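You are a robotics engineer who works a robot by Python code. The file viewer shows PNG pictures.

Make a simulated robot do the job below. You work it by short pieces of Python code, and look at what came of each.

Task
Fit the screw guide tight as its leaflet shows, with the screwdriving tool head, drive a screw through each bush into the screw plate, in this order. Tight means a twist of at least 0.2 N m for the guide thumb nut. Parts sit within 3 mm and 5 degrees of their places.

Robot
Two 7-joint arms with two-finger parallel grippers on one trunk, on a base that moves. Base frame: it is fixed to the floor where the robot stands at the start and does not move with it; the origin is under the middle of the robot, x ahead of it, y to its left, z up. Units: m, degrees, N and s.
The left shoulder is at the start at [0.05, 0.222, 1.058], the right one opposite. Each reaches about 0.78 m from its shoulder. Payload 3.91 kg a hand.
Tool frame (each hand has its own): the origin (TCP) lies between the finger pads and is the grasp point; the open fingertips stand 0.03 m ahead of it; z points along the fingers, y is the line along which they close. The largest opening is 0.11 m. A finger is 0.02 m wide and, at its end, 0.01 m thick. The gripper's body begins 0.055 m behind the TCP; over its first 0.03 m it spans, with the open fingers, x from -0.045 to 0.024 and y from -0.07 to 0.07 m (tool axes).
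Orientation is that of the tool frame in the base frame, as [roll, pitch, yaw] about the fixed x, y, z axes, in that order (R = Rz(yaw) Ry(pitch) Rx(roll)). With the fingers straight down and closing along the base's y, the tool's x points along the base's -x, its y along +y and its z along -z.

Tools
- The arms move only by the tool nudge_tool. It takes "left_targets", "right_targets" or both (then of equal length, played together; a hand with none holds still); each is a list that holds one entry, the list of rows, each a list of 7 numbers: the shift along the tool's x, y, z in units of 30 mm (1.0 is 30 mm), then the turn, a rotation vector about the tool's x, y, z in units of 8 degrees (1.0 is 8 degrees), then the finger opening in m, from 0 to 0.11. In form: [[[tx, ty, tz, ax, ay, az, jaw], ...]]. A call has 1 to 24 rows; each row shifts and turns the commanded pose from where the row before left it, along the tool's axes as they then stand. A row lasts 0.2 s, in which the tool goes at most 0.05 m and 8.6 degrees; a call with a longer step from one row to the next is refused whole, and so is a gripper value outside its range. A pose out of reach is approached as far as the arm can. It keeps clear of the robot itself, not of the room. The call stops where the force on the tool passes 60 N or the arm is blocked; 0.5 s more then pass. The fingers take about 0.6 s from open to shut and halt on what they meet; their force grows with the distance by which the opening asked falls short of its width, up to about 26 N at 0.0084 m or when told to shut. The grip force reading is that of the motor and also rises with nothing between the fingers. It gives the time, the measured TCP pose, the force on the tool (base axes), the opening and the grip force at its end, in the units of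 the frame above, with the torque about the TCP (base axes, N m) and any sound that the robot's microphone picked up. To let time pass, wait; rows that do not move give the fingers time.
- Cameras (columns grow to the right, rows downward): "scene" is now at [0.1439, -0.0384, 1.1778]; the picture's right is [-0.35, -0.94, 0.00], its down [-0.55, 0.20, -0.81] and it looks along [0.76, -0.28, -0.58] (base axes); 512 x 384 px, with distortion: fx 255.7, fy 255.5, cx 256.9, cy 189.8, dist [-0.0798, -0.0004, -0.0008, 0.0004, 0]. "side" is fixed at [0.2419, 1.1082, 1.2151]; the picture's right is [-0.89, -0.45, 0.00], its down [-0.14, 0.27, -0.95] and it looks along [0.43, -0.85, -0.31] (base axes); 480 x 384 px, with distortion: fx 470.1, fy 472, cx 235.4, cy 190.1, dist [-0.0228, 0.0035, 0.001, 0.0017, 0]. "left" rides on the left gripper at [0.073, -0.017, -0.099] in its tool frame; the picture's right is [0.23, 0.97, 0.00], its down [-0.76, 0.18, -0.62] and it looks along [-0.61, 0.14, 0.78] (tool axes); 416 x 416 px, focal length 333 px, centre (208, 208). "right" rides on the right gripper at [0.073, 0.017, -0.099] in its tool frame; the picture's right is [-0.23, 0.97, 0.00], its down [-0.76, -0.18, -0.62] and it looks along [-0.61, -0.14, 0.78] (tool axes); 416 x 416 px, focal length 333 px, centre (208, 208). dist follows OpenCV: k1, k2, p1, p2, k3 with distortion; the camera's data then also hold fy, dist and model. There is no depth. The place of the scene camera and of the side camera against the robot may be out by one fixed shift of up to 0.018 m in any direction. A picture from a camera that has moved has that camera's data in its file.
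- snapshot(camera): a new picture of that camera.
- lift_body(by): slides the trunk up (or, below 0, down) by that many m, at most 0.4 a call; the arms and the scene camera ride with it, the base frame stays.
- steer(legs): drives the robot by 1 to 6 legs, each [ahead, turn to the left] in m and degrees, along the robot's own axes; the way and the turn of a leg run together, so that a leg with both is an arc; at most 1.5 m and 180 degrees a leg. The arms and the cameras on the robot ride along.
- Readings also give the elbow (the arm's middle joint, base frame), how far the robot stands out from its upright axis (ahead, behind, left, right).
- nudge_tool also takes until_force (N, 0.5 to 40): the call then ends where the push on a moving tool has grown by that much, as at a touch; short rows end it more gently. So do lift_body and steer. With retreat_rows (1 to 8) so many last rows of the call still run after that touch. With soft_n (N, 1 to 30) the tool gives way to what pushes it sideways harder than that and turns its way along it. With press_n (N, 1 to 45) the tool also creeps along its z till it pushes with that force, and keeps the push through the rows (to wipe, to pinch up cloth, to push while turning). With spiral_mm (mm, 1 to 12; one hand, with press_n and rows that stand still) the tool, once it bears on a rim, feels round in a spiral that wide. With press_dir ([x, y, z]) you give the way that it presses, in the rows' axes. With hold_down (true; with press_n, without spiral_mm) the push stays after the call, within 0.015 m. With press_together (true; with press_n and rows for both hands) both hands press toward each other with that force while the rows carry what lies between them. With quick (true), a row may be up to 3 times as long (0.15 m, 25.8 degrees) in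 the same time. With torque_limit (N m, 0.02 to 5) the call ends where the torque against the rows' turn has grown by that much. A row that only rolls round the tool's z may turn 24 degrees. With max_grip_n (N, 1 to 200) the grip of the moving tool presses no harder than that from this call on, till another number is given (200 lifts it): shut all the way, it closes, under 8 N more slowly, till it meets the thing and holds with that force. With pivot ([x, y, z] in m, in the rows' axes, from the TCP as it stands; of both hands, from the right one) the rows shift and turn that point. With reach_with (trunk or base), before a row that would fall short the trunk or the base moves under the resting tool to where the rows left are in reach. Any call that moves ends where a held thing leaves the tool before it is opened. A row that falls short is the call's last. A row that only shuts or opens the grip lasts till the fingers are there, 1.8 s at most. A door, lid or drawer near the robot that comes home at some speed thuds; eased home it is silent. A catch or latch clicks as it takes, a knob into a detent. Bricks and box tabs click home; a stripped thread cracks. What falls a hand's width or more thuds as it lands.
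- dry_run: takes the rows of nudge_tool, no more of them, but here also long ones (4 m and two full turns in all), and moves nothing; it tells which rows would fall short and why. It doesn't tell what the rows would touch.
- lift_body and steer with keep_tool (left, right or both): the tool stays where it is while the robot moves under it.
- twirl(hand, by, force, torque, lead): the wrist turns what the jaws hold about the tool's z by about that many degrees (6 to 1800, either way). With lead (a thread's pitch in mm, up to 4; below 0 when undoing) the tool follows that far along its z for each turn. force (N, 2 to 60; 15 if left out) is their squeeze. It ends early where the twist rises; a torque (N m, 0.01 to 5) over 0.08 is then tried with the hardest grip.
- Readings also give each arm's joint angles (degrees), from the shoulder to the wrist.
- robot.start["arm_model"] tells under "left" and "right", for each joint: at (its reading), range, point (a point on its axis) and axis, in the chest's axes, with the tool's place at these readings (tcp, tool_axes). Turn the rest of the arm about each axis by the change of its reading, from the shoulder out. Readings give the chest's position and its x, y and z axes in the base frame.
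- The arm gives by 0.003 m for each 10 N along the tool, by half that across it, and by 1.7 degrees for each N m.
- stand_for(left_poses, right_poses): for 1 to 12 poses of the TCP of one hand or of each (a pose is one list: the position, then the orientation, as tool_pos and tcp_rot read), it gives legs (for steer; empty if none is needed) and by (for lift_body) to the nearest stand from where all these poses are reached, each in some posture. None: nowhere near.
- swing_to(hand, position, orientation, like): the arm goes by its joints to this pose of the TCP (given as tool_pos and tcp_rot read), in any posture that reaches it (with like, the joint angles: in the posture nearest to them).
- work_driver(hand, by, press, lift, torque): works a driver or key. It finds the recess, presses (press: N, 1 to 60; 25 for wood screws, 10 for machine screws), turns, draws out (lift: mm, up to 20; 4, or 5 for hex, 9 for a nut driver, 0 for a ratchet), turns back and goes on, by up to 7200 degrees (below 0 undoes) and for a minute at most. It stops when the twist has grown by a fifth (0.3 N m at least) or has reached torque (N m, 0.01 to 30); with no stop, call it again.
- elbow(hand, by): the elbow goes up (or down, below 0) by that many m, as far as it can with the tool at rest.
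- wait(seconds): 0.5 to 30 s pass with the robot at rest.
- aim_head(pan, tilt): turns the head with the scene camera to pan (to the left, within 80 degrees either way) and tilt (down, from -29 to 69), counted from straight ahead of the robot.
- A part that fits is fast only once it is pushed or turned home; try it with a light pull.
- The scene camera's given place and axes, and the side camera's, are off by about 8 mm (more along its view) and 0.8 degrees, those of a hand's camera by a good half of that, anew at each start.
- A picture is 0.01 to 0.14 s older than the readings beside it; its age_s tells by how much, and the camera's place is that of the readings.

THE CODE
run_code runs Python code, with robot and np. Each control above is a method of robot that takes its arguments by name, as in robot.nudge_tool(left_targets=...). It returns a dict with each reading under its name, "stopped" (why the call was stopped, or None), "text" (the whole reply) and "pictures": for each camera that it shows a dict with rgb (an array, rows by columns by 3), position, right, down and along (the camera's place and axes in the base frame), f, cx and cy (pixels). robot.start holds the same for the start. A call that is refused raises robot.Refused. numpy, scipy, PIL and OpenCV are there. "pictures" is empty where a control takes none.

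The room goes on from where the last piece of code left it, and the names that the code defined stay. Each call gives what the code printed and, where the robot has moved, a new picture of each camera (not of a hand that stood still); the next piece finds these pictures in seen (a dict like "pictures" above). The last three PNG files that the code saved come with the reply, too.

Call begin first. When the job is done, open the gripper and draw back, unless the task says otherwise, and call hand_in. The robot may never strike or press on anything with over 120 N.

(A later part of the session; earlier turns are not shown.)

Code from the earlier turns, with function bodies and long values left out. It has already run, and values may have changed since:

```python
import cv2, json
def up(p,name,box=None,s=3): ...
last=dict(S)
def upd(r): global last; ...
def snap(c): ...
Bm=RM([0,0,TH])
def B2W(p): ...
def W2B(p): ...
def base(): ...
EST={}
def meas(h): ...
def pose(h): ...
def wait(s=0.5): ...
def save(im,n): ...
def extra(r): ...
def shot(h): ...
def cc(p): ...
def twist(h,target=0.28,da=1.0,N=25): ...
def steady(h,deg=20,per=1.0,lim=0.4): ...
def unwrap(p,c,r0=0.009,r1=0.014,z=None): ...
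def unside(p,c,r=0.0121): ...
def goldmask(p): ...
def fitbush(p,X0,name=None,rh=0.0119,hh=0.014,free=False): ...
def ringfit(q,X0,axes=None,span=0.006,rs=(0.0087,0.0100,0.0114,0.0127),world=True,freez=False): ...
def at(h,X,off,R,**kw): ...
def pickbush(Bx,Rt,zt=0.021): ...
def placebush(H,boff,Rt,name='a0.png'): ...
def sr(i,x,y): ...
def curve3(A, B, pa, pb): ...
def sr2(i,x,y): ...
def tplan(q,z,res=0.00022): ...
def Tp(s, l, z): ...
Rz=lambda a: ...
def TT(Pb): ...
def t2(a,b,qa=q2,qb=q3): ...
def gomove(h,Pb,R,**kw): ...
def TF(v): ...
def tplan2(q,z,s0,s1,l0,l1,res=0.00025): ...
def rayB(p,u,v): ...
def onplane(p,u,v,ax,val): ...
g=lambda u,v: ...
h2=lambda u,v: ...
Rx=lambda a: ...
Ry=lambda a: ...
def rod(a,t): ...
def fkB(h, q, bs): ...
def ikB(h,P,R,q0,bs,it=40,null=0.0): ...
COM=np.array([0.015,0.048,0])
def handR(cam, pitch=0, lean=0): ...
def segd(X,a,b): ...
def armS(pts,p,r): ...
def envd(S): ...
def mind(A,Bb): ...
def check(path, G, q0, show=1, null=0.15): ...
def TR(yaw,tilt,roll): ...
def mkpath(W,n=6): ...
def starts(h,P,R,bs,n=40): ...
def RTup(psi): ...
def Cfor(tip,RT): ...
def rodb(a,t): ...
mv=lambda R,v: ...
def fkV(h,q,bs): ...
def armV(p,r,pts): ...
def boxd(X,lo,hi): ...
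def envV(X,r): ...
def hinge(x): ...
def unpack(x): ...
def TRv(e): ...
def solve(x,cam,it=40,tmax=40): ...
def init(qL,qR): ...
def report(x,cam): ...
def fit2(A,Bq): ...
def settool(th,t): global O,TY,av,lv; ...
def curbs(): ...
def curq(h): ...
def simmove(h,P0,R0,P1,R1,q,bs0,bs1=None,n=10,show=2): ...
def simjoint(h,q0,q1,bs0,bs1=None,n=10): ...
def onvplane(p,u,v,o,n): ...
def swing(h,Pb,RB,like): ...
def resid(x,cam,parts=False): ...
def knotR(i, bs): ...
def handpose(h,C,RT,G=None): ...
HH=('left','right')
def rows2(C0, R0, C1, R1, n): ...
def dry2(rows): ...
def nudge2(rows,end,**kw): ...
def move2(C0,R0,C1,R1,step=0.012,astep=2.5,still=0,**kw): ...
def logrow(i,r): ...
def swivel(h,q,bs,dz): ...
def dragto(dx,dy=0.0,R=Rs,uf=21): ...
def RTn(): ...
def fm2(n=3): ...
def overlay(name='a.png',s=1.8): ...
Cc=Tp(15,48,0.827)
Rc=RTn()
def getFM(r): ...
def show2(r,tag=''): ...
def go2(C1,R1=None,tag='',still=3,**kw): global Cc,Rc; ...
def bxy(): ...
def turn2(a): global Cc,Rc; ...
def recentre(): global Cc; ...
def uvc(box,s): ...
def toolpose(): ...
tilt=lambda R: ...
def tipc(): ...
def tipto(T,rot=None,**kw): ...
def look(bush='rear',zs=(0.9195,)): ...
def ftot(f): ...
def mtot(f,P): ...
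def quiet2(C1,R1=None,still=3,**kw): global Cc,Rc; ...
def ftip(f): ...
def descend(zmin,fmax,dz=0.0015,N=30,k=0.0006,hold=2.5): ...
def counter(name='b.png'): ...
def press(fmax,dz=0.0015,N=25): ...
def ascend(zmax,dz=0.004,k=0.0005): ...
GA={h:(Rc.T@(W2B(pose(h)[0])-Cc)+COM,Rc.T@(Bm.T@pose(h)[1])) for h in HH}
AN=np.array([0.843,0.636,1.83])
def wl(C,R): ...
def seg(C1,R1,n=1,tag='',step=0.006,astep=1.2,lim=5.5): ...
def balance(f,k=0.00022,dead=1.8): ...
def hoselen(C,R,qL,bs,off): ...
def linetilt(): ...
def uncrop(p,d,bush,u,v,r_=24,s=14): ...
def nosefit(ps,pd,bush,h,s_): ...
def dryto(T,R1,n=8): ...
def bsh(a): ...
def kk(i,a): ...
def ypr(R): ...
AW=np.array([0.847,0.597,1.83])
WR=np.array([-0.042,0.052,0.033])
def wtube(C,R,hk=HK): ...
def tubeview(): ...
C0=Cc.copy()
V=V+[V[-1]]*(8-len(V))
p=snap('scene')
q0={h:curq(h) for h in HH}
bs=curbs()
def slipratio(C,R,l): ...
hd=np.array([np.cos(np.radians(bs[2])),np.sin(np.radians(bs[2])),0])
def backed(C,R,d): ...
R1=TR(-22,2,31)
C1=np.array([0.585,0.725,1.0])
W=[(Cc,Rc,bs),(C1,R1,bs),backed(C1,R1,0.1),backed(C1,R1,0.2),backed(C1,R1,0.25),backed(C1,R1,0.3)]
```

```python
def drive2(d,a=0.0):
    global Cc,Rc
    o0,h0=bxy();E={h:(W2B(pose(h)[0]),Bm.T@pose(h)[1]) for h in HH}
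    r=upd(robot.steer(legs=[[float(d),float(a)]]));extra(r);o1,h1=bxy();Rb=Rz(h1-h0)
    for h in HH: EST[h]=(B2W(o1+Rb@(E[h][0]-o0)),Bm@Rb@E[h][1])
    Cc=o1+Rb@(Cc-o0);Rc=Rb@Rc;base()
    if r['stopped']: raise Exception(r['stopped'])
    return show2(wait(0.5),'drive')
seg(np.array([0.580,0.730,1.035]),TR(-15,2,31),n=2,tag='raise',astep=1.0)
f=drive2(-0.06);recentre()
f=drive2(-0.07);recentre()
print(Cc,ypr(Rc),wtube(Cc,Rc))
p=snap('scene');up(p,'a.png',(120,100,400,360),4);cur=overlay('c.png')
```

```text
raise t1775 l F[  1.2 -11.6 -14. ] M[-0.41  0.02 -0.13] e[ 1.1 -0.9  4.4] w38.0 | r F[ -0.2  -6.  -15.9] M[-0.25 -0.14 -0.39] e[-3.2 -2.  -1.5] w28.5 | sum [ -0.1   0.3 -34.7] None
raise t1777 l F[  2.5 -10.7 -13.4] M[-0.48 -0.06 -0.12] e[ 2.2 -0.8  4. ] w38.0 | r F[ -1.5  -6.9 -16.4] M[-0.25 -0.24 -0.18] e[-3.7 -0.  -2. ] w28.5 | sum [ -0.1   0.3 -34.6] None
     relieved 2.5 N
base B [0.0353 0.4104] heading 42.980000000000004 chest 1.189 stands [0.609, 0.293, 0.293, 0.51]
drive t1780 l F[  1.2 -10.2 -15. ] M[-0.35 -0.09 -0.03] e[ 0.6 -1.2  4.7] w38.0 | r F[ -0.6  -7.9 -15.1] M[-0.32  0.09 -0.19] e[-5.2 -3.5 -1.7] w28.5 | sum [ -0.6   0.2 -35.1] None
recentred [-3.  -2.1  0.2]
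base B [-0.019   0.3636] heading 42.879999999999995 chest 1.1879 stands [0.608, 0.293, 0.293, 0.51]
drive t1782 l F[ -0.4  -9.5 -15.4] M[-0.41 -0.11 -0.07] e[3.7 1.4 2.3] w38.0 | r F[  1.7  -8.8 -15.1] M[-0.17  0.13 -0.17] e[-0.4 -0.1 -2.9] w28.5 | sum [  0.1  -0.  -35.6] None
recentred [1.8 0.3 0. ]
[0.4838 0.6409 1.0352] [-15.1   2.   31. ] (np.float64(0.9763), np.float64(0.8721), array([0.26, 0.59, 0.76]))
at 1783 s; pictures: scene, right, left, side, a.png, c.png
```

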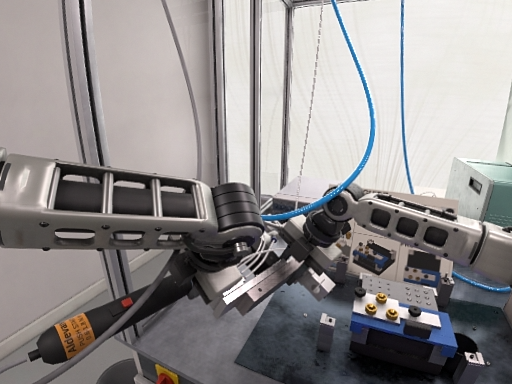

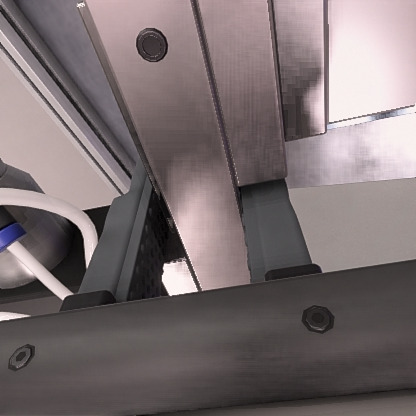

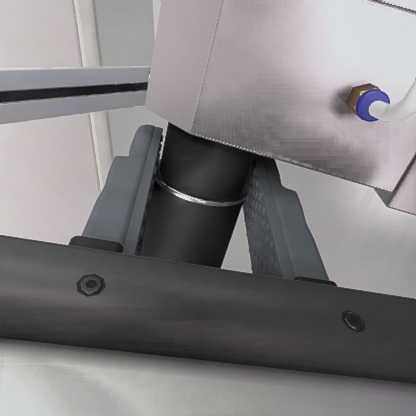

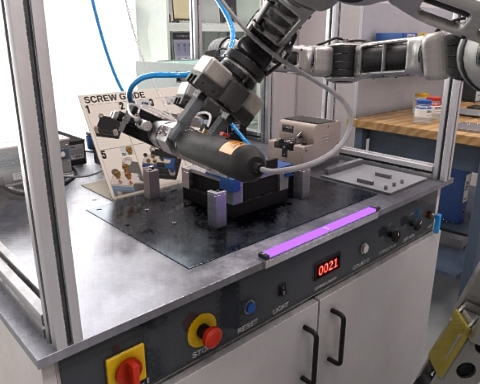

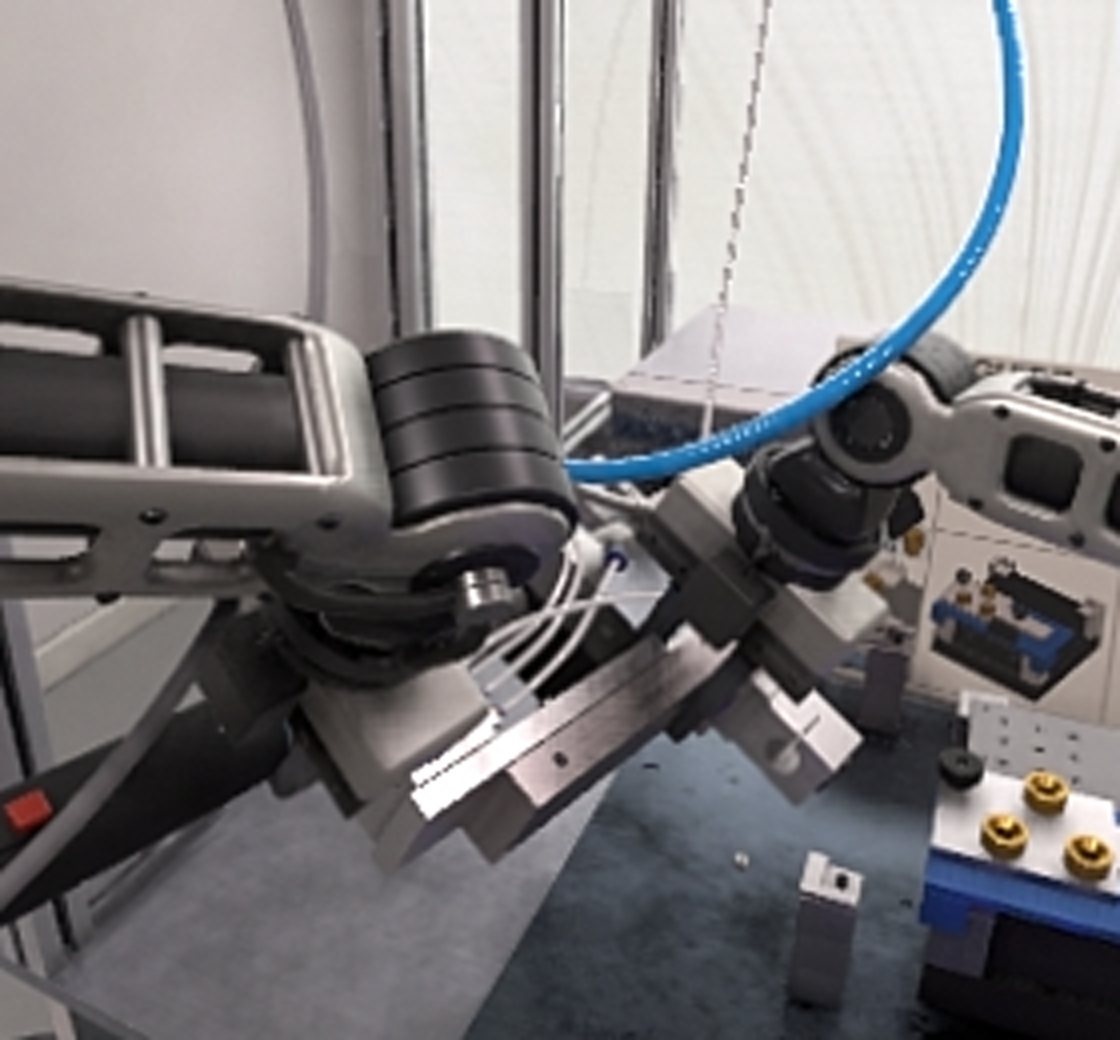

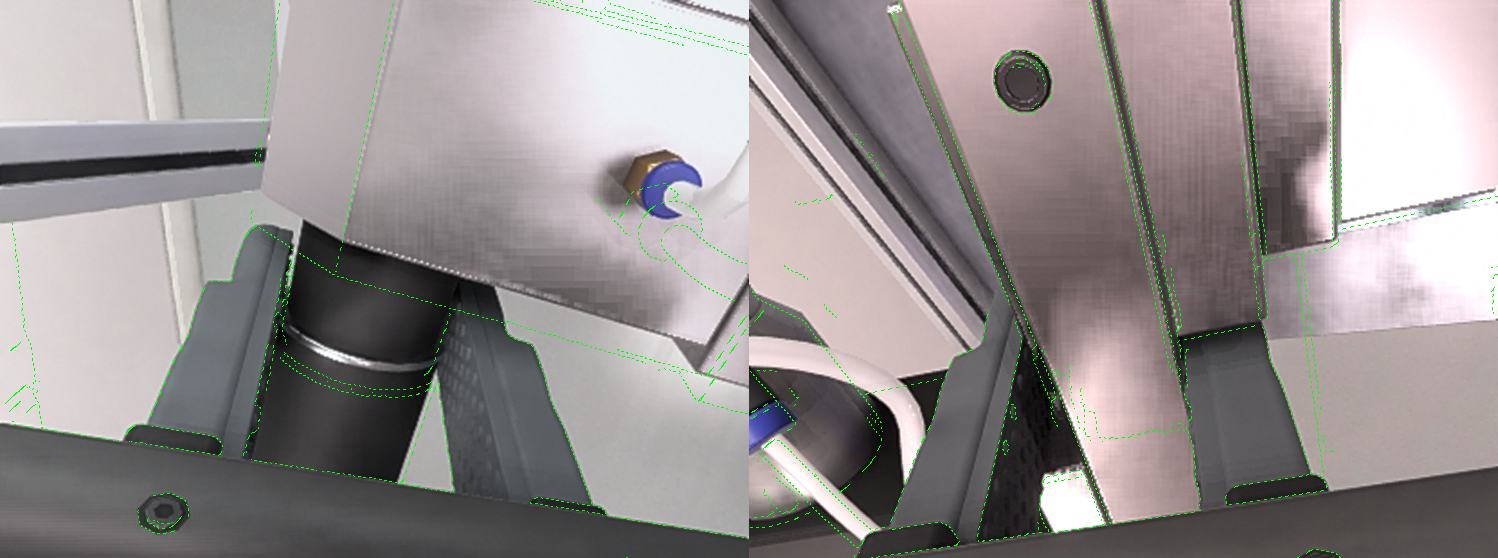

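```python
seg(Cc+[0.003,-0.003,0],TR(-23,2,32),n=1,tag='yaw',astep=1.0)
V=[tubeview()]
for d in (-0.07,-0.05,-0.04):
    f=drive2(d);recentre();print(Cc.round(3),wtube(Cc,Rc),slipratio(Cc,Rc,0.06));V.append(tubeview())
    if (f['left'][0]+f['right'][0])[2]>-32: break
save(np.hstack(V),'b.png')
p=snap('scene');up(p,'a.png',(120,100,400,360),4)
```

```text
yaw t1786 l F[  0.5  -9.8 -13.8] M[-0.49 -0.05 -0.18] e[ 3.1 -0.6  1.6] w38.0 | r F[  1.3  -8.3 -16.2] M[-0.23 -0.13 -0.02] e[-1.1 -0.4 -1.4] w28.5 | sum [  0.8   0.3 -35.1] None
base B [-0.0699  0.3117] heading 43.08 chest 1.1891 stands [0.595, 0.293, 0.293, 0.523]
drive t1788 l F[ -0.1  -9.9 -15.1] M[-0.43 -0.05 -0.16] e[ 1.8  1.4 -0.2] w38.0 | r F[  0.9  -8.9 -14.9] M[-0.22  0.05 -0.03] e[-2.8  0.3 -4.4] w28.5 | sum [ -0.5   0.1 -35.4] None
recentred [ 0.2  2.  -1.5]
[0.435 0.59  1.034] (np.float64(1.0041), np.float64(0.8965), array([0.27, 0.71, 0.65])) 0.75
base B [-0.105   0.2812] heading 42.879999999999995 chest 1.188 stands [0.594, 0.293, 0.293, 0.523]
drive t1790 l F[  0.5 -10.1 -14.7] M[-0.41 -0.06 -0.12] e[ 0.9 -2.4  3.6] w38.0 | r F[  0.8  -9.1 -15. ] M[-0.24  0.04  0.  ] e[-3.1 -3.9 -0.5] w28.5 | sum [ -0.2  -0.5 -35.3] None
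recentred [-2.4 -2.8 -0.3]
[0.399 0.555 1.033] (np.float64(1.0236), np.float64(0.9168), array([0.29, 0.74, 0.61])) 0.82
base B [-0.1337  0.2548] heading 43.18 chest 1.1885 stands [0.594, 0.293, 0.293, 0.523]
drive t1792 l F[  0.5  -9.6 -14.8] M[-0.4  -0.02 -0.11] e[ 4.6 -3.   3.7] w38.0 | r F[  0.8  -9.  -14.9] M[-0.21  0.1   0.03] e[-0.8 -3.4  0.3] w28.5 | sum [  0.1  -0.1 -35.1] None
recentred [ 0.3 -4.2 -0. ]
[0.369 0.527 1.033] (np.float64(1.0408), np.float64(0.935), array([0.3 , 0.76, 0.58])) 0.88
at 1793 s; pictures: scene, right, left, side, b.png, a.png
```

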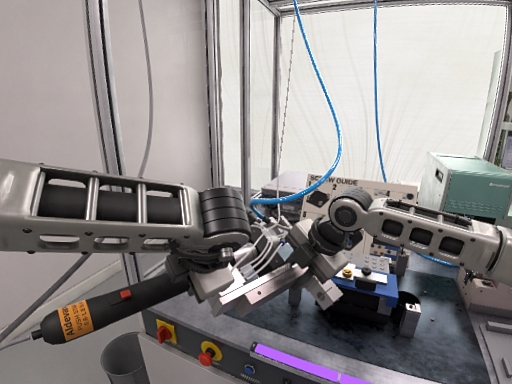

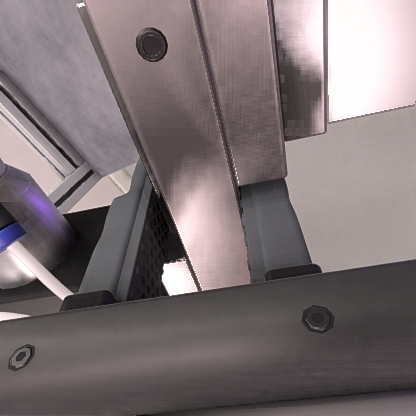

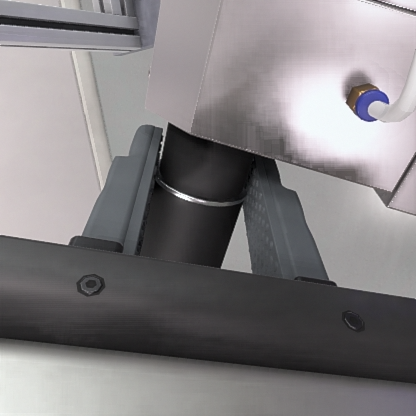

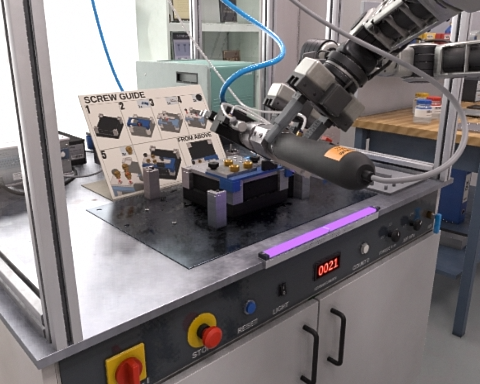

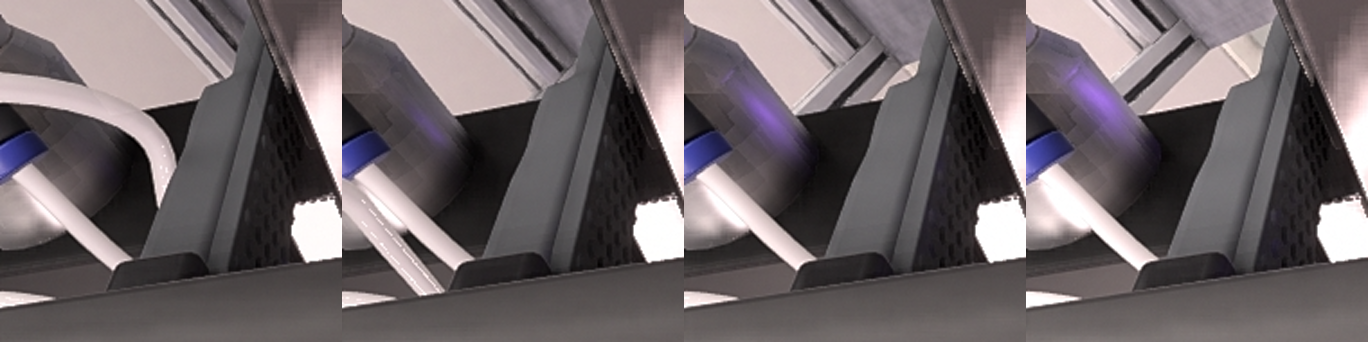

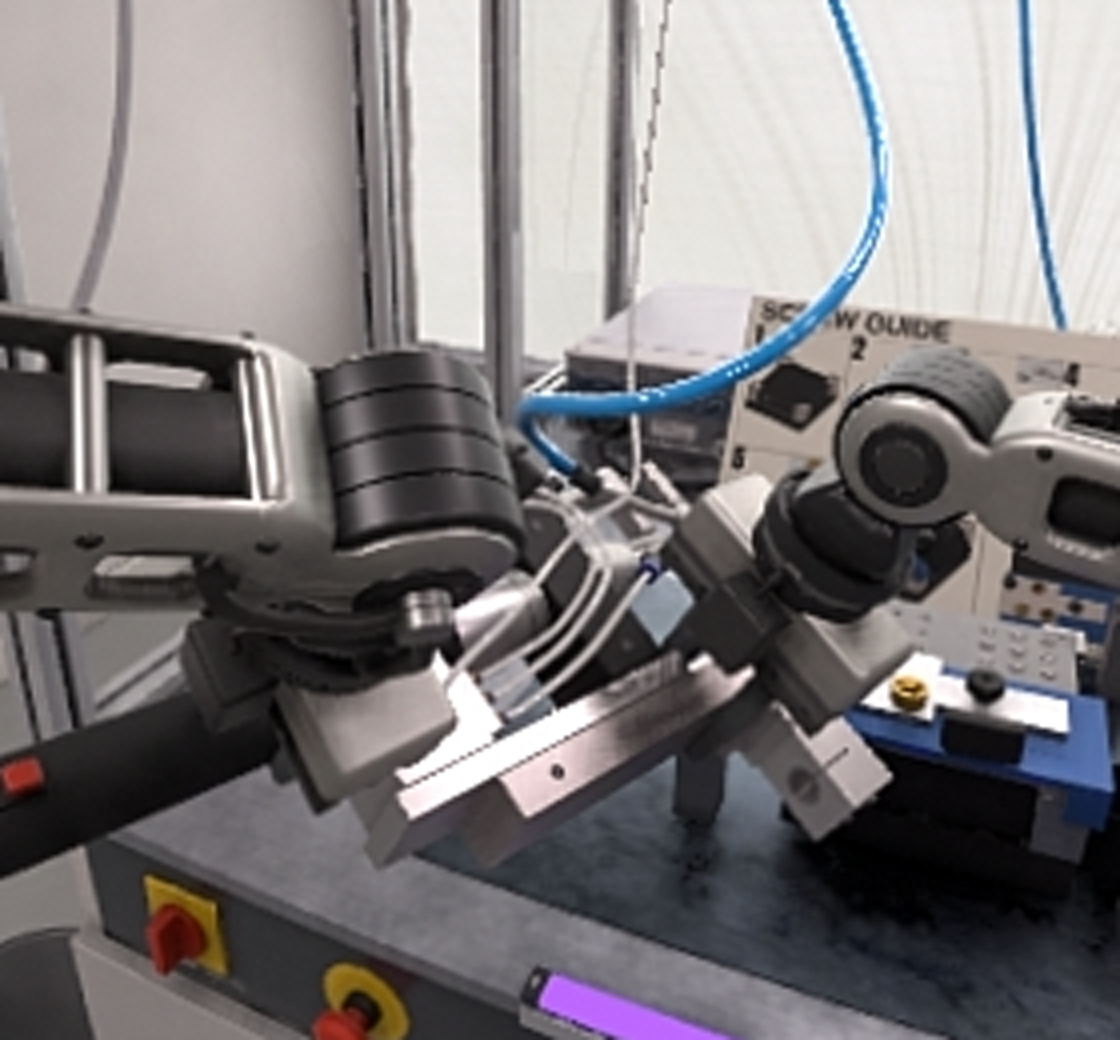

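```python
q0={h:curq(h) for h in HH};bs=curbs();print(bs,bxy())
hd=np.array([np.cos(np.radians(bs[2])),np.sin(np.radians(bs[2])),0])
def adv(d): return (bs[0]+hd[0]*d,bs[1]+hd[1]*d,bs[2],bs[3])
RT=[(0,Cc,Rc),(0,(0.32,0.60,1.01),TR(-12,1,22)),(0,(0.32,0.615,0.975),TR(-10,1,18))]
def carry(e,d): return (d,np.array(e[1])+hd*(d-e[0]),e[2])
RT.append(carry(RT[-1],0.08));RT.append((0.08,(0.385,0.665,0.935),TR(-9,0,14)))
RT.append(carry(RT[-1],0.16));RT.append((0.16,(0.46,0.705,0.90),TR(-8,0,10)))
RT.append(carry(RT[-1],0.225));RT.append((0.225,(0.525,0.72,0.88),TR(-6,0,5)))
RT.append(carry(RT[-1],0.285));RT.append((0.285,(0.577,0.754,0.86),TR(-3,0,0)))
W=[(np.array(c),R,adv(d)) for d,c,R in RT]
res=check(W,GA,q0,show=1,null=0.0)
for w in W:
    o=w[0]-w[1]@COM;r=o+w[1]@WR;v=w[1].T@(AW-r);rb=o+w[1]@np.array([0.105,0.145,0.033]);tl=o+w[1]@np.array([-0.34,0.086,0])
    print(w[0].round(3),'white %.3f'%np.linalg.norm(v),'relbear %.0f'%(np.degrees(np.arctan2(*(AW-r)[[1,0]]))-ypr(w[1])[0]),'blue %.3f grey %.3f'%(np.linalg.norm(AN-rb),np.linalg.norm(tl-[0.417,0.80,1.83])))
```

```text
(np.float64(-0.13114675877576304), np.float64(0.25512406327630444), 43.18, np.float64(1.1872999999999998)) (array([-0.1338,  0.2546,  0.    ]), 43.18)
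0 L [ 112   -3 -112   82 -107   78   19] 0.000 R [ 79  57 -77  97  77 -63 -73] 0.000 | tool-arm 0.13 0.13 env 0.30 0.18 arms 0.08 body 0.27 {'left': np.float64(0.27), 'fix': np.float64(0.09), 'tab': np.float64(0.14), 'leaf': np.float64(0.32)}
1 L [ 109   11 -113   89 -103   78   23] 0.000 R [ 82  36 -80  79  80 -73 -82] 0.000 | tool-arm 0.13 0.13 env 0.27 0.19 arms 0.08 body 0.26 {'left': np.float64(0.2), 'fix': np.float64(0.12), 'tab': np.float64(0.14), 'leaf': np.float64(0.34)}
2 L [ 105   12 -114   86 -103   75   22] 0.000 R [ 81  30 -81  69  81 -73 -88] 0.000 | tool-arm 0.13 0.13 env 0.26 0.17 arms 0.08 body 0.26 {'left': np.float64(0.19), 'fix': np.float64(0.11), 'tab': np.float64(0.11), 'leaf': np.float64(0.33)}
3 L [ 105   12 -114   86 -103   75   22] 0.000 R [ 81  30 -81  69  81 -73 -88] 0.000 | tool-arm 0.13 0.13 env 0.18 0.16 arms 0.08 body 0.26 {'left': np.float64(0.12), 'fix': np.float64(0.07), 'tab': np.float64(0.11), 'leaf': np.float64(0.28)}
4 L [  99   11 -115   82 -104   70   23] 0.000 R [ 79  27 -83  63  80 -73 -92] 0.000 | tool-arm 0.13 0.13 env 0.17 0.13 arms 0.08 body 0.25 {'left': np.float64(0.12), 'fix': np.float64(0.05), 'tab': np.float64(0.08), 'leaf': np.float64(0.26)}
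5 L [  99   11 -115   82 -104   70   23] 0.000 R [ 79  27 -83  63  80 -73 -92] 0.000 | tool-arm 0.13 0.13 env 0.10 0.12 arms 0.08 body 0.25 {'left': np.float64(0.07), 'fix': np.float64(0.06), 'tab': np.float64(0.08), 'leaf': np.float64(0.24)}
6 L [  94    7 -114   75 -102   68   22] 0.000 R [ 77  25 -84  55  81 -73 -99] 0.000 | tool-arm 0.13 0.13 env 0.10 0.09 arms 0.08 body 0.24 {'left': np.float64(0.08), 'fix': np.float64(0.05), 'tab': np.float64(0.05), 'leaf': np.float64(0.21)}
7 L [  94    7 -114   75 -102   68   22] 0.000 R [ 77  25 -84  55  81 -73 -99] 0.000 | tool-arm 0.13 0.13 env 0.04 0.12 arms 0.08 body 0.24 {'left': np.float64(0.04), 'fix': np.float64(0.09), 'tab': np.float64(0.05), 'leaf': np.float64(0.21)}
8 L [  90    2 -113   68  -99   67   22] 0.000 R [  76   24  -86   49   82  -76 -106] 0.000 | tool-arm 0.13 0.13 env 0.07 0.10 arms 0.08 body 0.21 {'left': np.float64(0.07), 'fix': np.float64(0.08), 'tab': np.float64(0.04), 'leaf': np.float64(0.18)}
9 L [  90    2 -113   68  -99   67   22] 0.000 R [  76   24  -86   49   82  -76 -106] 0.000 | tool-arm 0.13 0.13 env 0.03 0.12 arms 0.08 body 0.21 {'left': np.float64(0.03), 'fix': np.float64(0.13), 'tab': np.float64(0.04), 'leaf': np.float64(0.2)}
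10 L [  86    0 -111   63  -97   66   20] 0.000 R [  76   16  -87   33   83  -78 -116] 0.000 | tool-arm 0.13 0.13 env 0.03 0.11 arms 0.08 body 0.19 {'left': np.float64(0.03), 'fix': np.float64(0.14), 'tab': np.float64(0.03), 'leaf': np.float64(0.19)}
[0.369 0.527 1.033] white 0.935 relbear 29 blue 0.811 grey 0.852
[0.32 0.6  1.01] white 0.980 relbear 11 blue 0.863 grey 0.916
[0.32  0.615 0.975] white 1.008 relbear 8 blue 0.900 grey 0.950
[0.378 0.67  0.975] white 0.978 relbear 2 blue 0.879 grey 0.921
[0.385 0.665 0.935] white 1.009 relbear 1 blue 0.917 grey 0.964
[0.443 0.72  0.935] white 0.986 relbear -6 blue 0.904 grey 0.941
[0.46  0.705 0.9  ] white 1.007 relbear -6 blue 0.936 grey 0.972
[0.507 0.749 0.9  ] white 0.993 relbear -14 blue 0.931 grey 0.959
[0.525 0.72  0.88 ] white 1.000 relbear -13 blue 0.950 grey 0.977
[0.569 0.761 0.88 ] white 0.991 relbear -21 blue 0.949 grey 0.968
[0.577 0.754 0.86 ] white 1.006 relbear -24 blue 0.975 grey 0.989
at 1793 s; pictures: none, as the robot has not moved
```

```python
def stepto(i):
    d,c,R=RT[i]
    if d>RT[i-1][0]:
        o1,h1=bxy();done=(o1-O_back)@hd
        f=drive2(d-done);recentre()
        if np.linalg.norm(f['left'][0]+f['right'][0]-[0,0,-34.7])>5: raise Exception('outside force')
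    else: seg(np.array(c),R,n=2,tag='rt%d'%i,astep=1.0,step=0.005,lim=4.5)
O_back=bxy()[0].copy()
for i in (1,2,3,4): stepto(i)
print(Cc,ypr(Rc),curbs())
p=snap('scene');up(p,'a.png',(120,100,400,360),4)
```

```text
rt1 t1795 l F[ -0.   -7.8 -15. ] M[-0.33 -0.13 -0.17] e[ 3.2 -0.3  1. ] w38.0 | r F[  1.5  -7.6 -16.3] M[-0.3   0.12 -0.  ] e[-2.2  0.4 -4.2] w28.5 | sum [  0.9   0.3 -34.9] None
rt1 t1798 l F[ -1.4  -4.3 -15.3] M[-0.32 -0.08  0.03] e[ 1.8 -2.1  0.9] w38.0 | r F[  2.9  -8.7 -17. ] M[-0.28 -0.01  0.19] e[-2.4 -0.3 -5.1] w28.5 | sum [  0.8  -0.2 -34.8] None
     relieved -2.9 N
rt2 t1800 l F[  2.   -6.3 -15.1] M[-0.21 -0.09 -0.11] e[ 2.6 -2.   1.6] w38.0 | r F[ -1.5  -5.9 -17.6] M[-0.46 -0.04  0.28] e[-3.  -1.2 -4.9] w28.5 | sum [ -0.1  -0.2 -34.8] None
rt2 t1802 l F[  1.1  -4.2 -15.3] M[-0.29 -0.11  0.07] e[ 2.7 -0.7  1.9] w38.0 | r F[ -0.4  -6.3 -18.1] M[-0.38 -0.17  0.38] e[-4.2 -0.3 -5.3] w28.5 | sum [  0.2   0.3 -35. ] None
base B [-0.0766  0.3097] heading 42.980000000000004 chest 1.189 stands [0.652, 0.293, 0.338, 0.409]
drive t1804 l F[  1.3  -5.2 -15.5] M[-0.16 -0.06 -0.28] e[2.6 1.4 1.3] w38.0 | r F[ -0.2  -6.1 -17.9] M[-0.4  -0.07  0.3 ] e[-1.9  2.3 -6. ] w28.5 | sum [  0.4  -0.5 -35.2] None
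recentred [ 0.7  2.4 -1.7]
rt4 t1806 l F[ -1.3  -4.4 -15.6] M[-0.33 -0.09 -0.21] e[ 2.5 -0.1  2.2] w38.0 | r F[  1.3  -5.2 -18.3] M[-0.25 -0.07  0.04] e[-2.8  0.5 -4. ] w28.5 | sum [ -0.3   0.1 -35.2] None
rt4 t1807 l F[ -2.7  -3.3 -15.7] M[-0.29 -0.01 -0.21] e[ 3.5 -1.3  2.4] w38.0 | r F[  2.9  -5.1 -18. ] M[-0.3  -0.01  0.09] e[-0.6 -0.4 -4. ] w28.5 | sum [  0.3   0.  -34.7] None
     relieved -2.9 N
[0.385 0.665 0.935] [-9.  0. 14.] (np.float64(-0.07004512975316707), np.float64(0.31185748315193906), 42.980000000000004, np.float64(1.1882999999999997))
at 1808 s; pictures: scene, right, left, side, a.png
```

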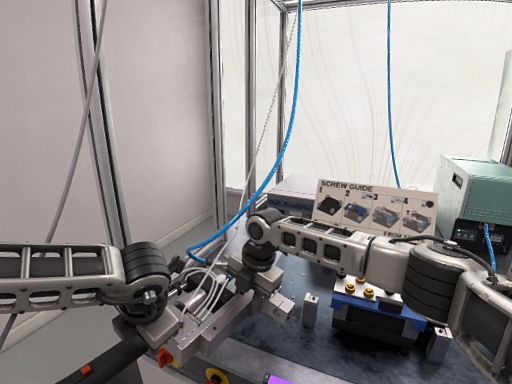

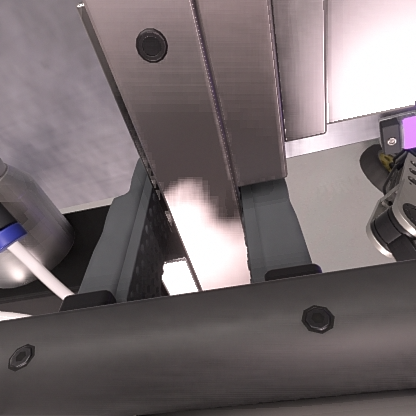

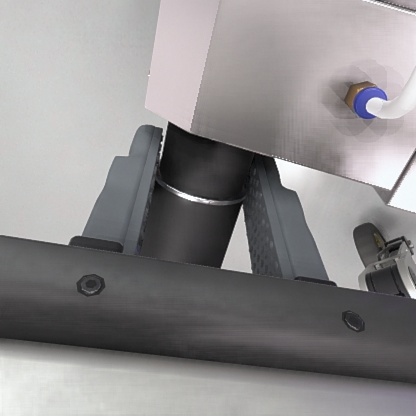

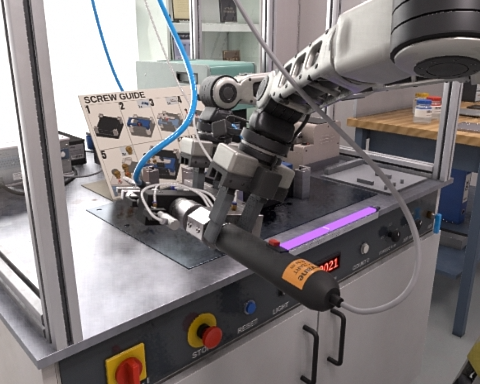

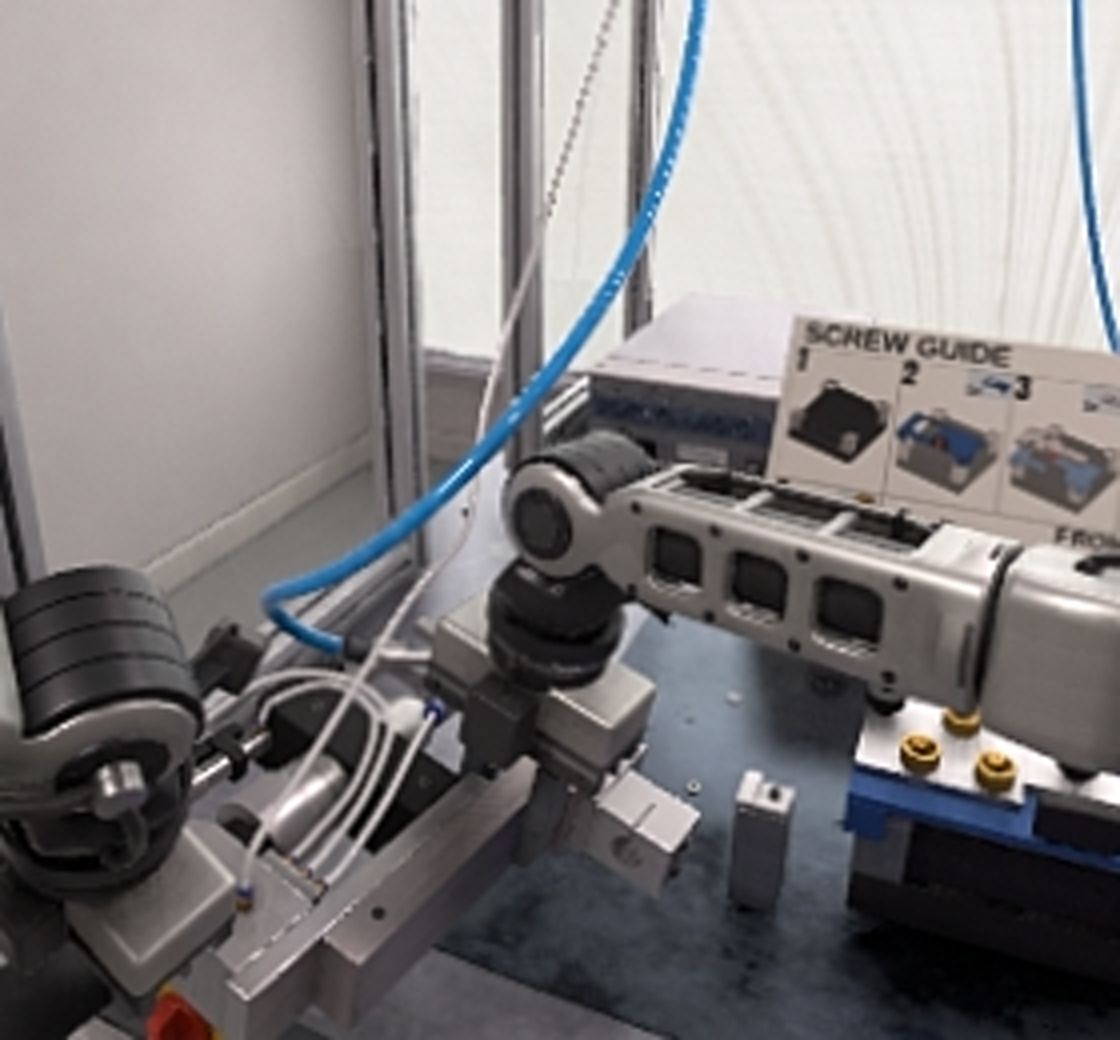

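```python
for i in (5,6,7,8): stepto(i)
print(Cc,ypr(Rc),curbs())
r=robot.aim_head(pan=-18,tilt=30);p=snap('scene');up(p,'a.png',(120,60,400,320),4)
```

```text
base B [-0.0113  0.3681] heading 42.879999999999995 chest 1.1889 stands [0.656, 0.293, 0.335, 0.394]
drive t1809 l F[  0.3  -4.6 -15.8] M[-0.33 -0.05 -0.19] e[-1.5 -4.3  3.7] w38.0 | r F[ -0.1  -3.8 -17.8] M[-0.29 -0.06  0.15] e[-8.6 -1.9 -2.5] w28.5 | sum [  0.1  -0.1 -34.7] None
recentred [-5.5 -2.3 -0.2]
rt6 t1811 l F[  0.7  -4.  -16.3] M[-0.37 -0.03 -0.14] e[ 4.4 -2.8  2.5] w38.0 | r F[ -0.6  -3.1 -17.7] M[-0.2   0.04  0.07] e[-3.4  0.7 -4.4] w28.5 | sum [  0.1   0.1 -34.8] None
rt6 t1813 l F[ -1.3  -4.2 -16.6] M[-0.29  0.13 -0.27] e[ 2.8 -0.2  3.2] w37.6 | r F[  1.7  -1.6 -17.7] M[-0.23 -0.09 -0.23] e[-3.  -1.3 -3.9] w28.5 | sum [  0.5   0.2 -34.7] None
base B [0.0296 0.4064] heading 42.980000000000004 chest 1.1879 stands [0.657, 0.293, 0.317, 0.383]
drive t1815 l F[ -0.6  -3.5 -16.6] M[-0.26  0.05 -0.21] e[5.7 0.5 2.7] w37.6 | r F[  0.9  -2.  -17.9] M[-0.27 -0.04  0.01] e[-1.3  0.3 -3.9] w28.5 | sum [  0.4   0.5 -34.9] None
recentred [ 2.2  0.2 -0.5]
rt8 t1817 l F[ -0.9  -2.5 -16.4] M[-0.27 -0.06 -0.26] e[ 1.9 -2.1  2.9] w37.6 | r F[  1.4  -1.6 -18.4] M[-0.27  0.03  0.06] e[-3.9  0.5 -5.4] w28.5 | sum [  0.5   0.4 -35. ] None
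rt8 t1818 l F[ -1.7  -1.8 -16.6] M[-0.25 -0.08 -0.23] e[ 3.4 -1.2  5.5] w37.6 | r F[  2.3  -1.9 -18.3] M[-0.29  0.05 -0.04] e[-3.6 -0.1 -5. ] w28.5 | sum [  0.5  -0.7 -35.1] None
     relieved -1.9 N
[0.525 0.72  0.88 ] [-6.  0.  5.] (np.float64(0.03328000029395746), np.float64(0.40879234530557707), 42.980000000000004, np.float64(1.1879999999999997))
at 1820 s; pictures: scene, right, left, side, a.png
```

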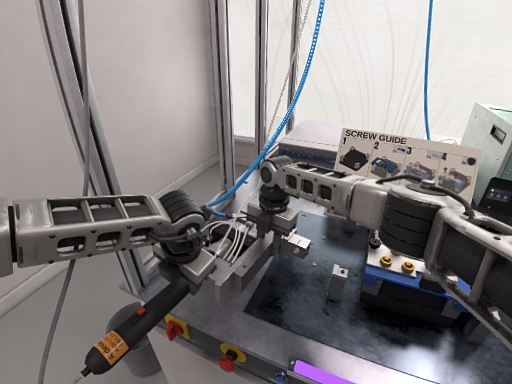

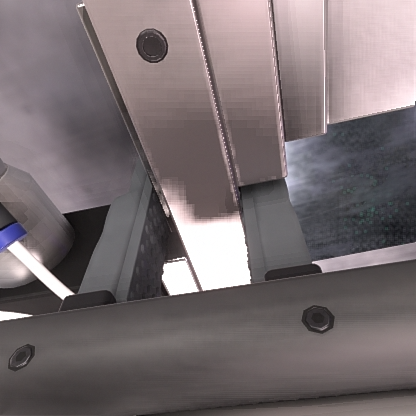

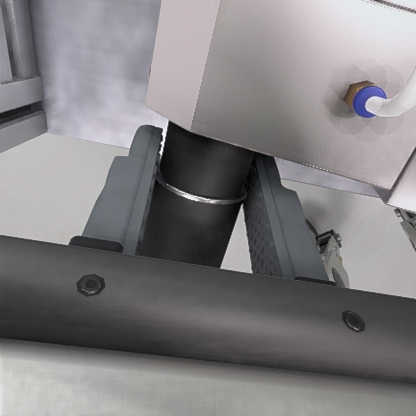

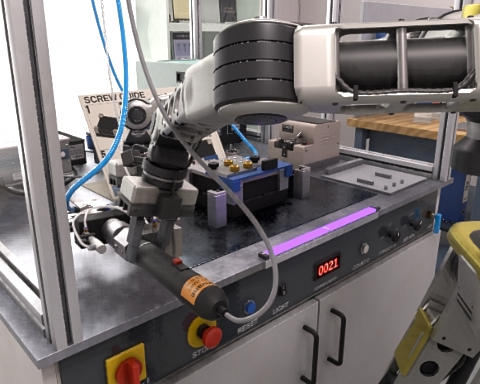

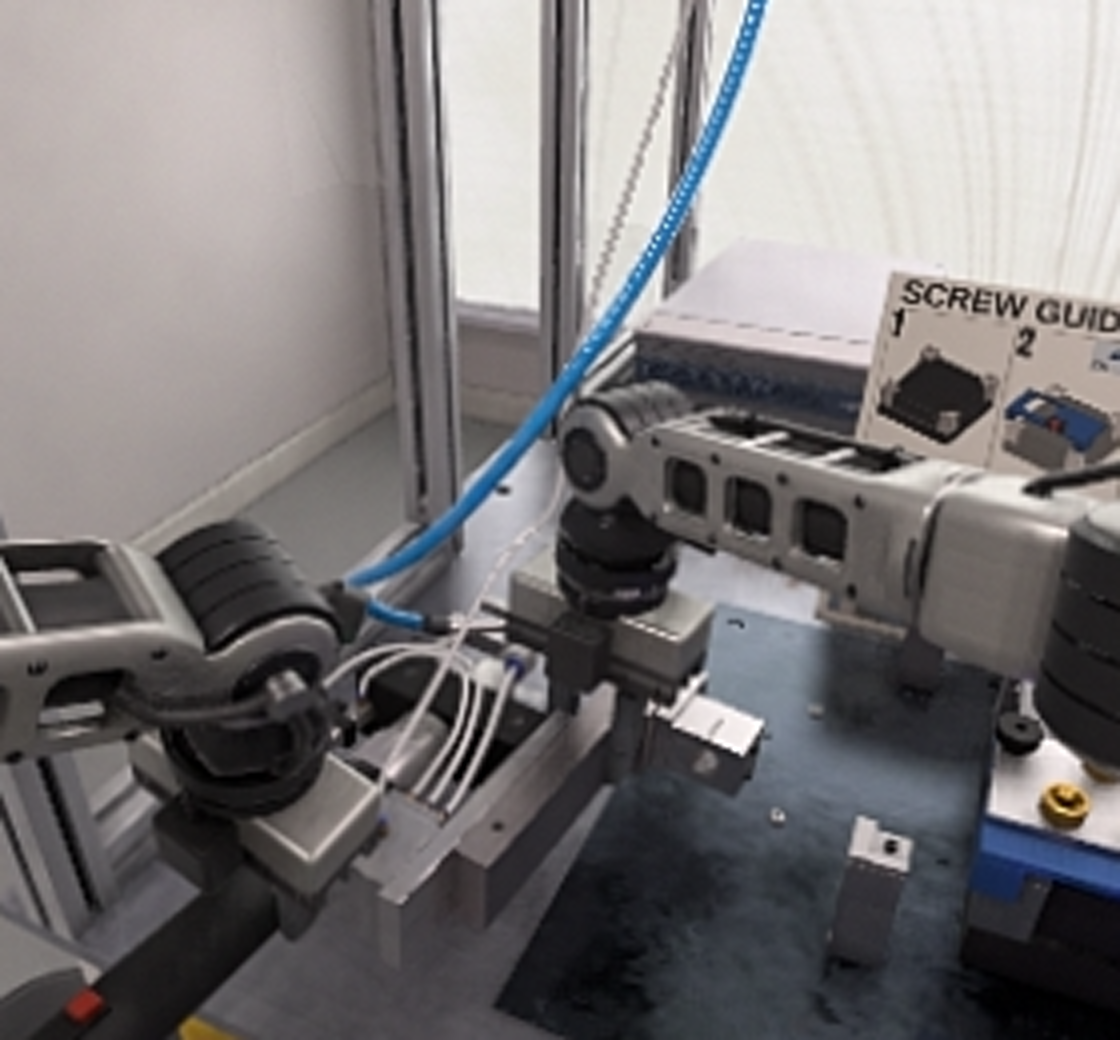

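```python
seg(np.array([0.529,0.712,0.876]),TR(-5,0,4),n=1,tag='pre',astep=1.0,step=0.005,lim=4.5)
for i in (9,10): stepto(i)
print(Cc,ypr(Rc),curbs(),curq('left'),curq('right'))
p=snap('scene');up(p,'a.png',(120,60,400,320),4)
pd=snap('side');up(pd,'b.png',(0,130,260,338),4)
```

```text
pre t1822 l F[ -0.8  -1.9 -16.6] M[-0.28 -0.04 -0.31] e[ 3.5 -1.5  6. ] w38.2 | r F[  1.6  -0.2 -18. ] M[-0.28 -0.05 -0.01] e[-3.7 -1.  -4.4] w28.5 | sum [  0.8   0.2 -34.6] None
base B [0.0761 0.4476] heading 43.08 chest 1.1873 stands [0.662, 0.293, 0.293, 0.365]
drive t1823 l F[ -1.9  -2.2 -16.6] M[-0.23 -0.03 -0.29] e[ 2.3 -2.6  5. ] w37.6 | r F[  1.8  -0.4 -18.1] M[-0.25  0.07 -0.02] e[-6.2 -1.1 -5. ] w28.5 | sum [ -0.2  -0.1 -34.8] None
recentred [-2.1 -1.7 -0.1]
rt10 t1825 l F[ -1.8  -1.9 -16.1] M[-0.31 -0.02 -0.36] e[ 4.9 -1.1  3.6] w37.6 | r F[  2.3   0.3 -18.9] M[-0.28 -0.02 -0.1 ] e[-3.2 -1.1 -4.8] w28.5 | sum [  0.5  -0.4 -35. ] None
rt10 t1826 l F[ -2.1  -0.6 -15.7] M[-0.33 -0.02 -0.29] e[ 3.9 -1.5  5.3] w37.6 | r F[  2.5   0.7 -19.1] M[-0.27 -0.05 -0.04] e[-4. -3. -5.] w28.5 | sum [  0.5   0.1 -34.7] None
     relieved -1.9 N
[0.577 0.754 0.86 ] [-3.  0.  0.] (np.float64(0.07806115116991028), np.float64(0.4515625279825911), 43.08, np.float64(1.1872999999999998)) [  85.7    1.8 -109.3   64.3  -96.8   66.8   19.9] [  75.7    9.6  -82.3   19.4   82.5  -82.1 -123.4]
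at 1827 s; pictures: scene, right, left, side, a.png, b.png
```

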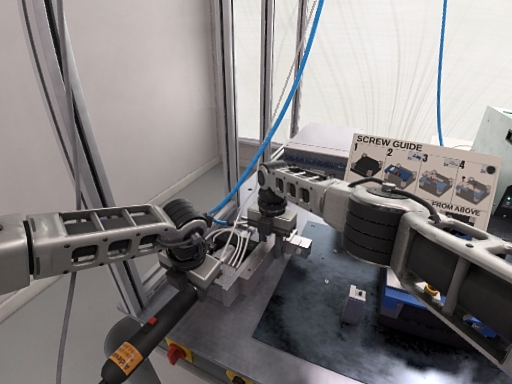

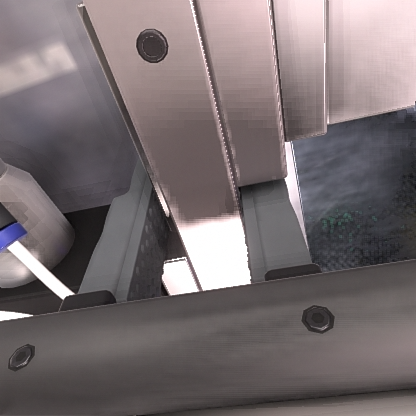

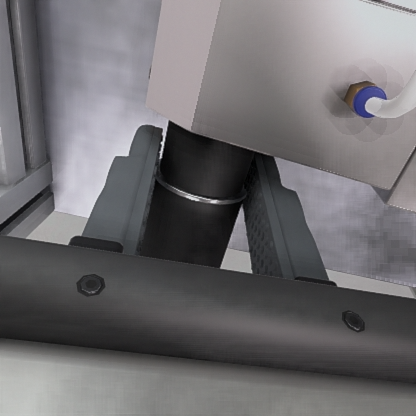

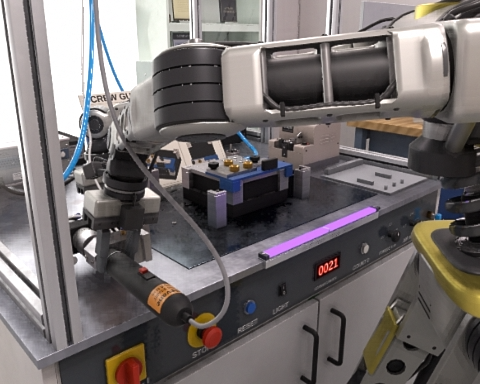

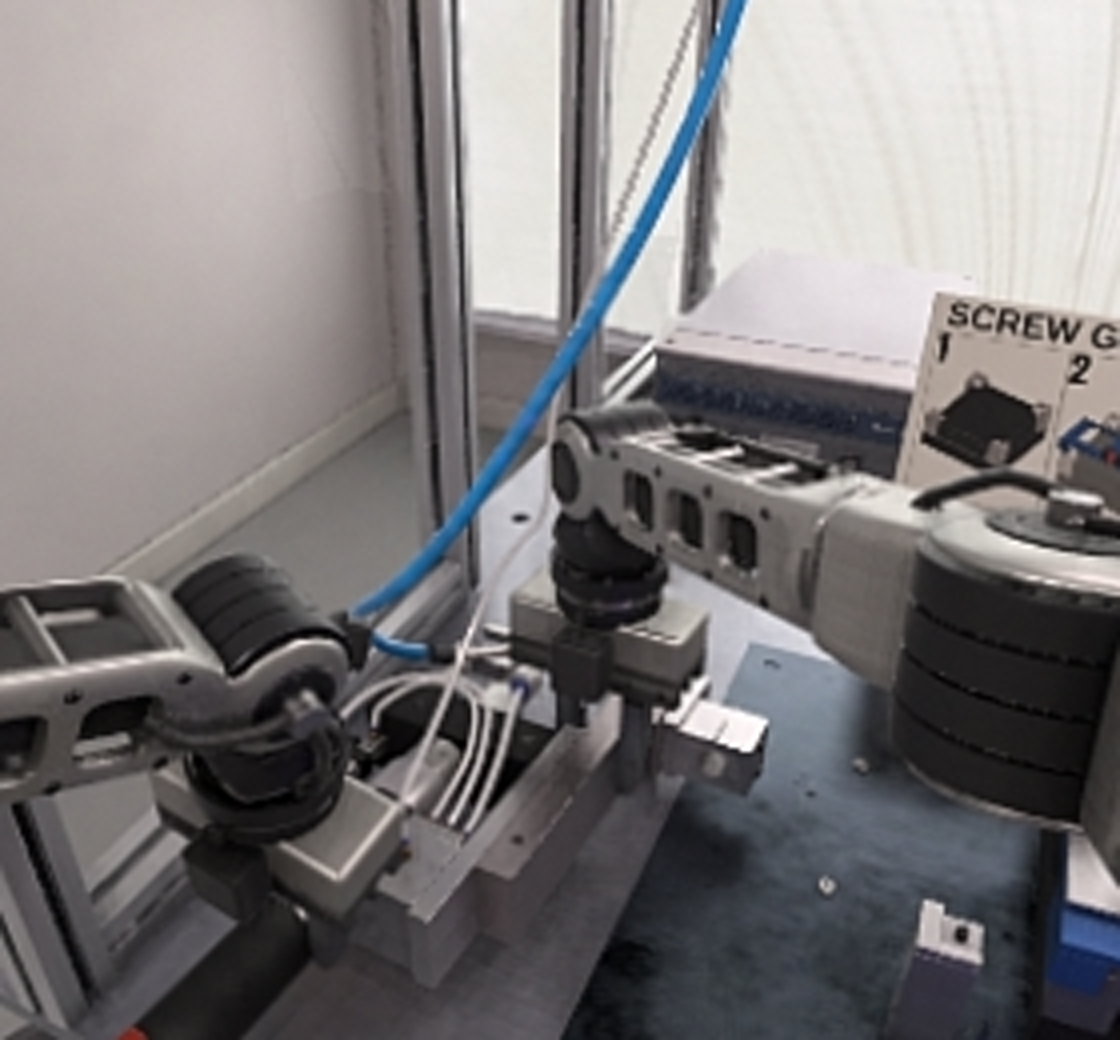

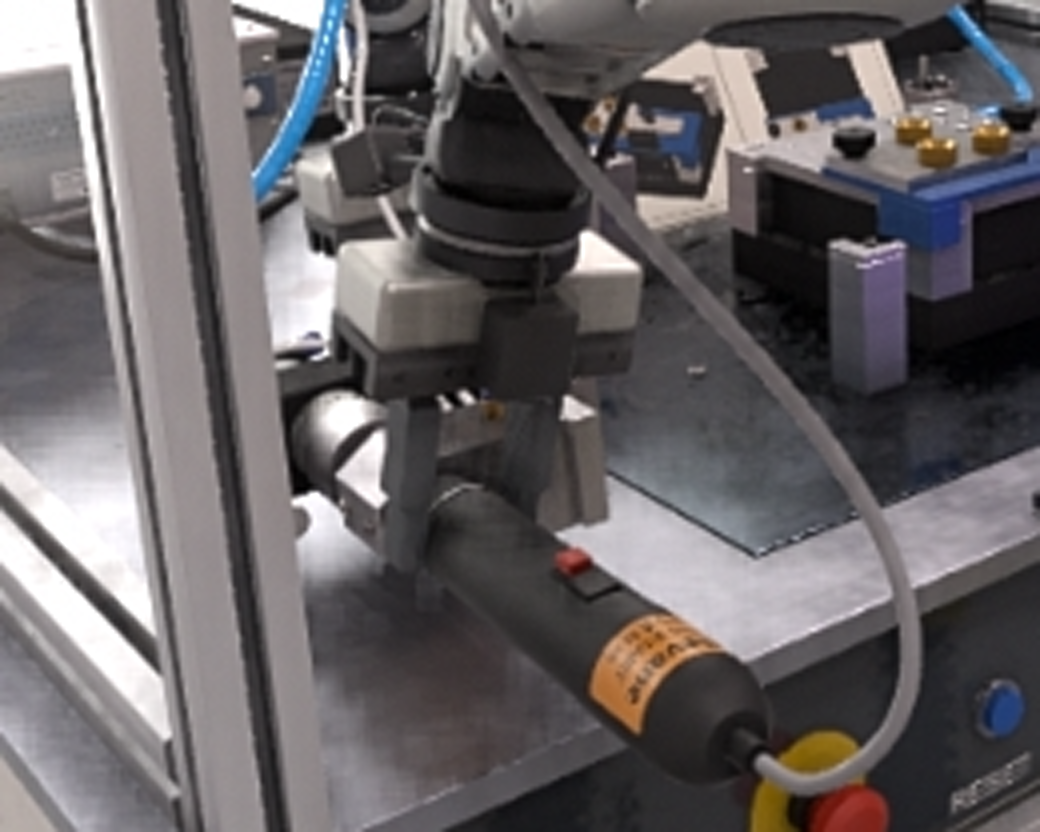

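```python
def lower2(dz):
    global Cc
    z0=np.mean([meas(h)[0][2] for h in HH]);c0=last['chest position'][2]
    E={h:pose(h) for h in HH}
    r=upd(robot.lift_body(by=float(dz),until_force=20));extra(r)
    d=last['chest position'][2]-c0
    for h in HH: EST[h]=(E[h][0]+[0,0,d],E[h][1])
    Cc=Cc+[0,0,d]
    return show2(wait(0.5),'low %.4f chest %.4f z %.4f %s'%(d,last['chest position'][2],Cc[2],r['stopped']))
for dz in (-0.01,-0.008):
    f=lower2(dz);print([W2B(meas(h)[0]).round(4) for h in HH])
    if (f['left'][0]+f['right'][0])[2]>-31: break
```

```text
low -0.0031 chest 1.1842 z 0.8569 None t1829 l F[ -0.5  -1.6 -15.3] M[-0.29 -0.06 -0.36] e[ 4.4 -0.7 -1.7] w37.6 | r F[  0.9   1.6 -18.9] M[-0.25 -0.06 -0.11] e[ -4.7  -1.  -12.3] w28.5 | sum [  0.4  -0.  -34.2] None
[array([0.4737, 0.7991, 0.8683]), array([0.6691, 0.704 , 0.8547])]
low -0.0017 chest 1.1825 z 0.8552 None t1831 l F[ -0.9  -2.  -16.3] M[-0.24  0.1  -0.48] e[ 4.4 -1.2 -9.6] w37.7 | r F[  1.4   2.3 -17.6] M[-0.21  0.16 -0.19] e[ -4.9  -2.3 -18.1] w28.5 | sum [  0.6   0.2 -33.8] None
[array([0.4737, 0.7985, 0.8587]), array([0.6688, 0.7028, 0.8472])]
at 1831 s; pictures: scene, right, left, side
```

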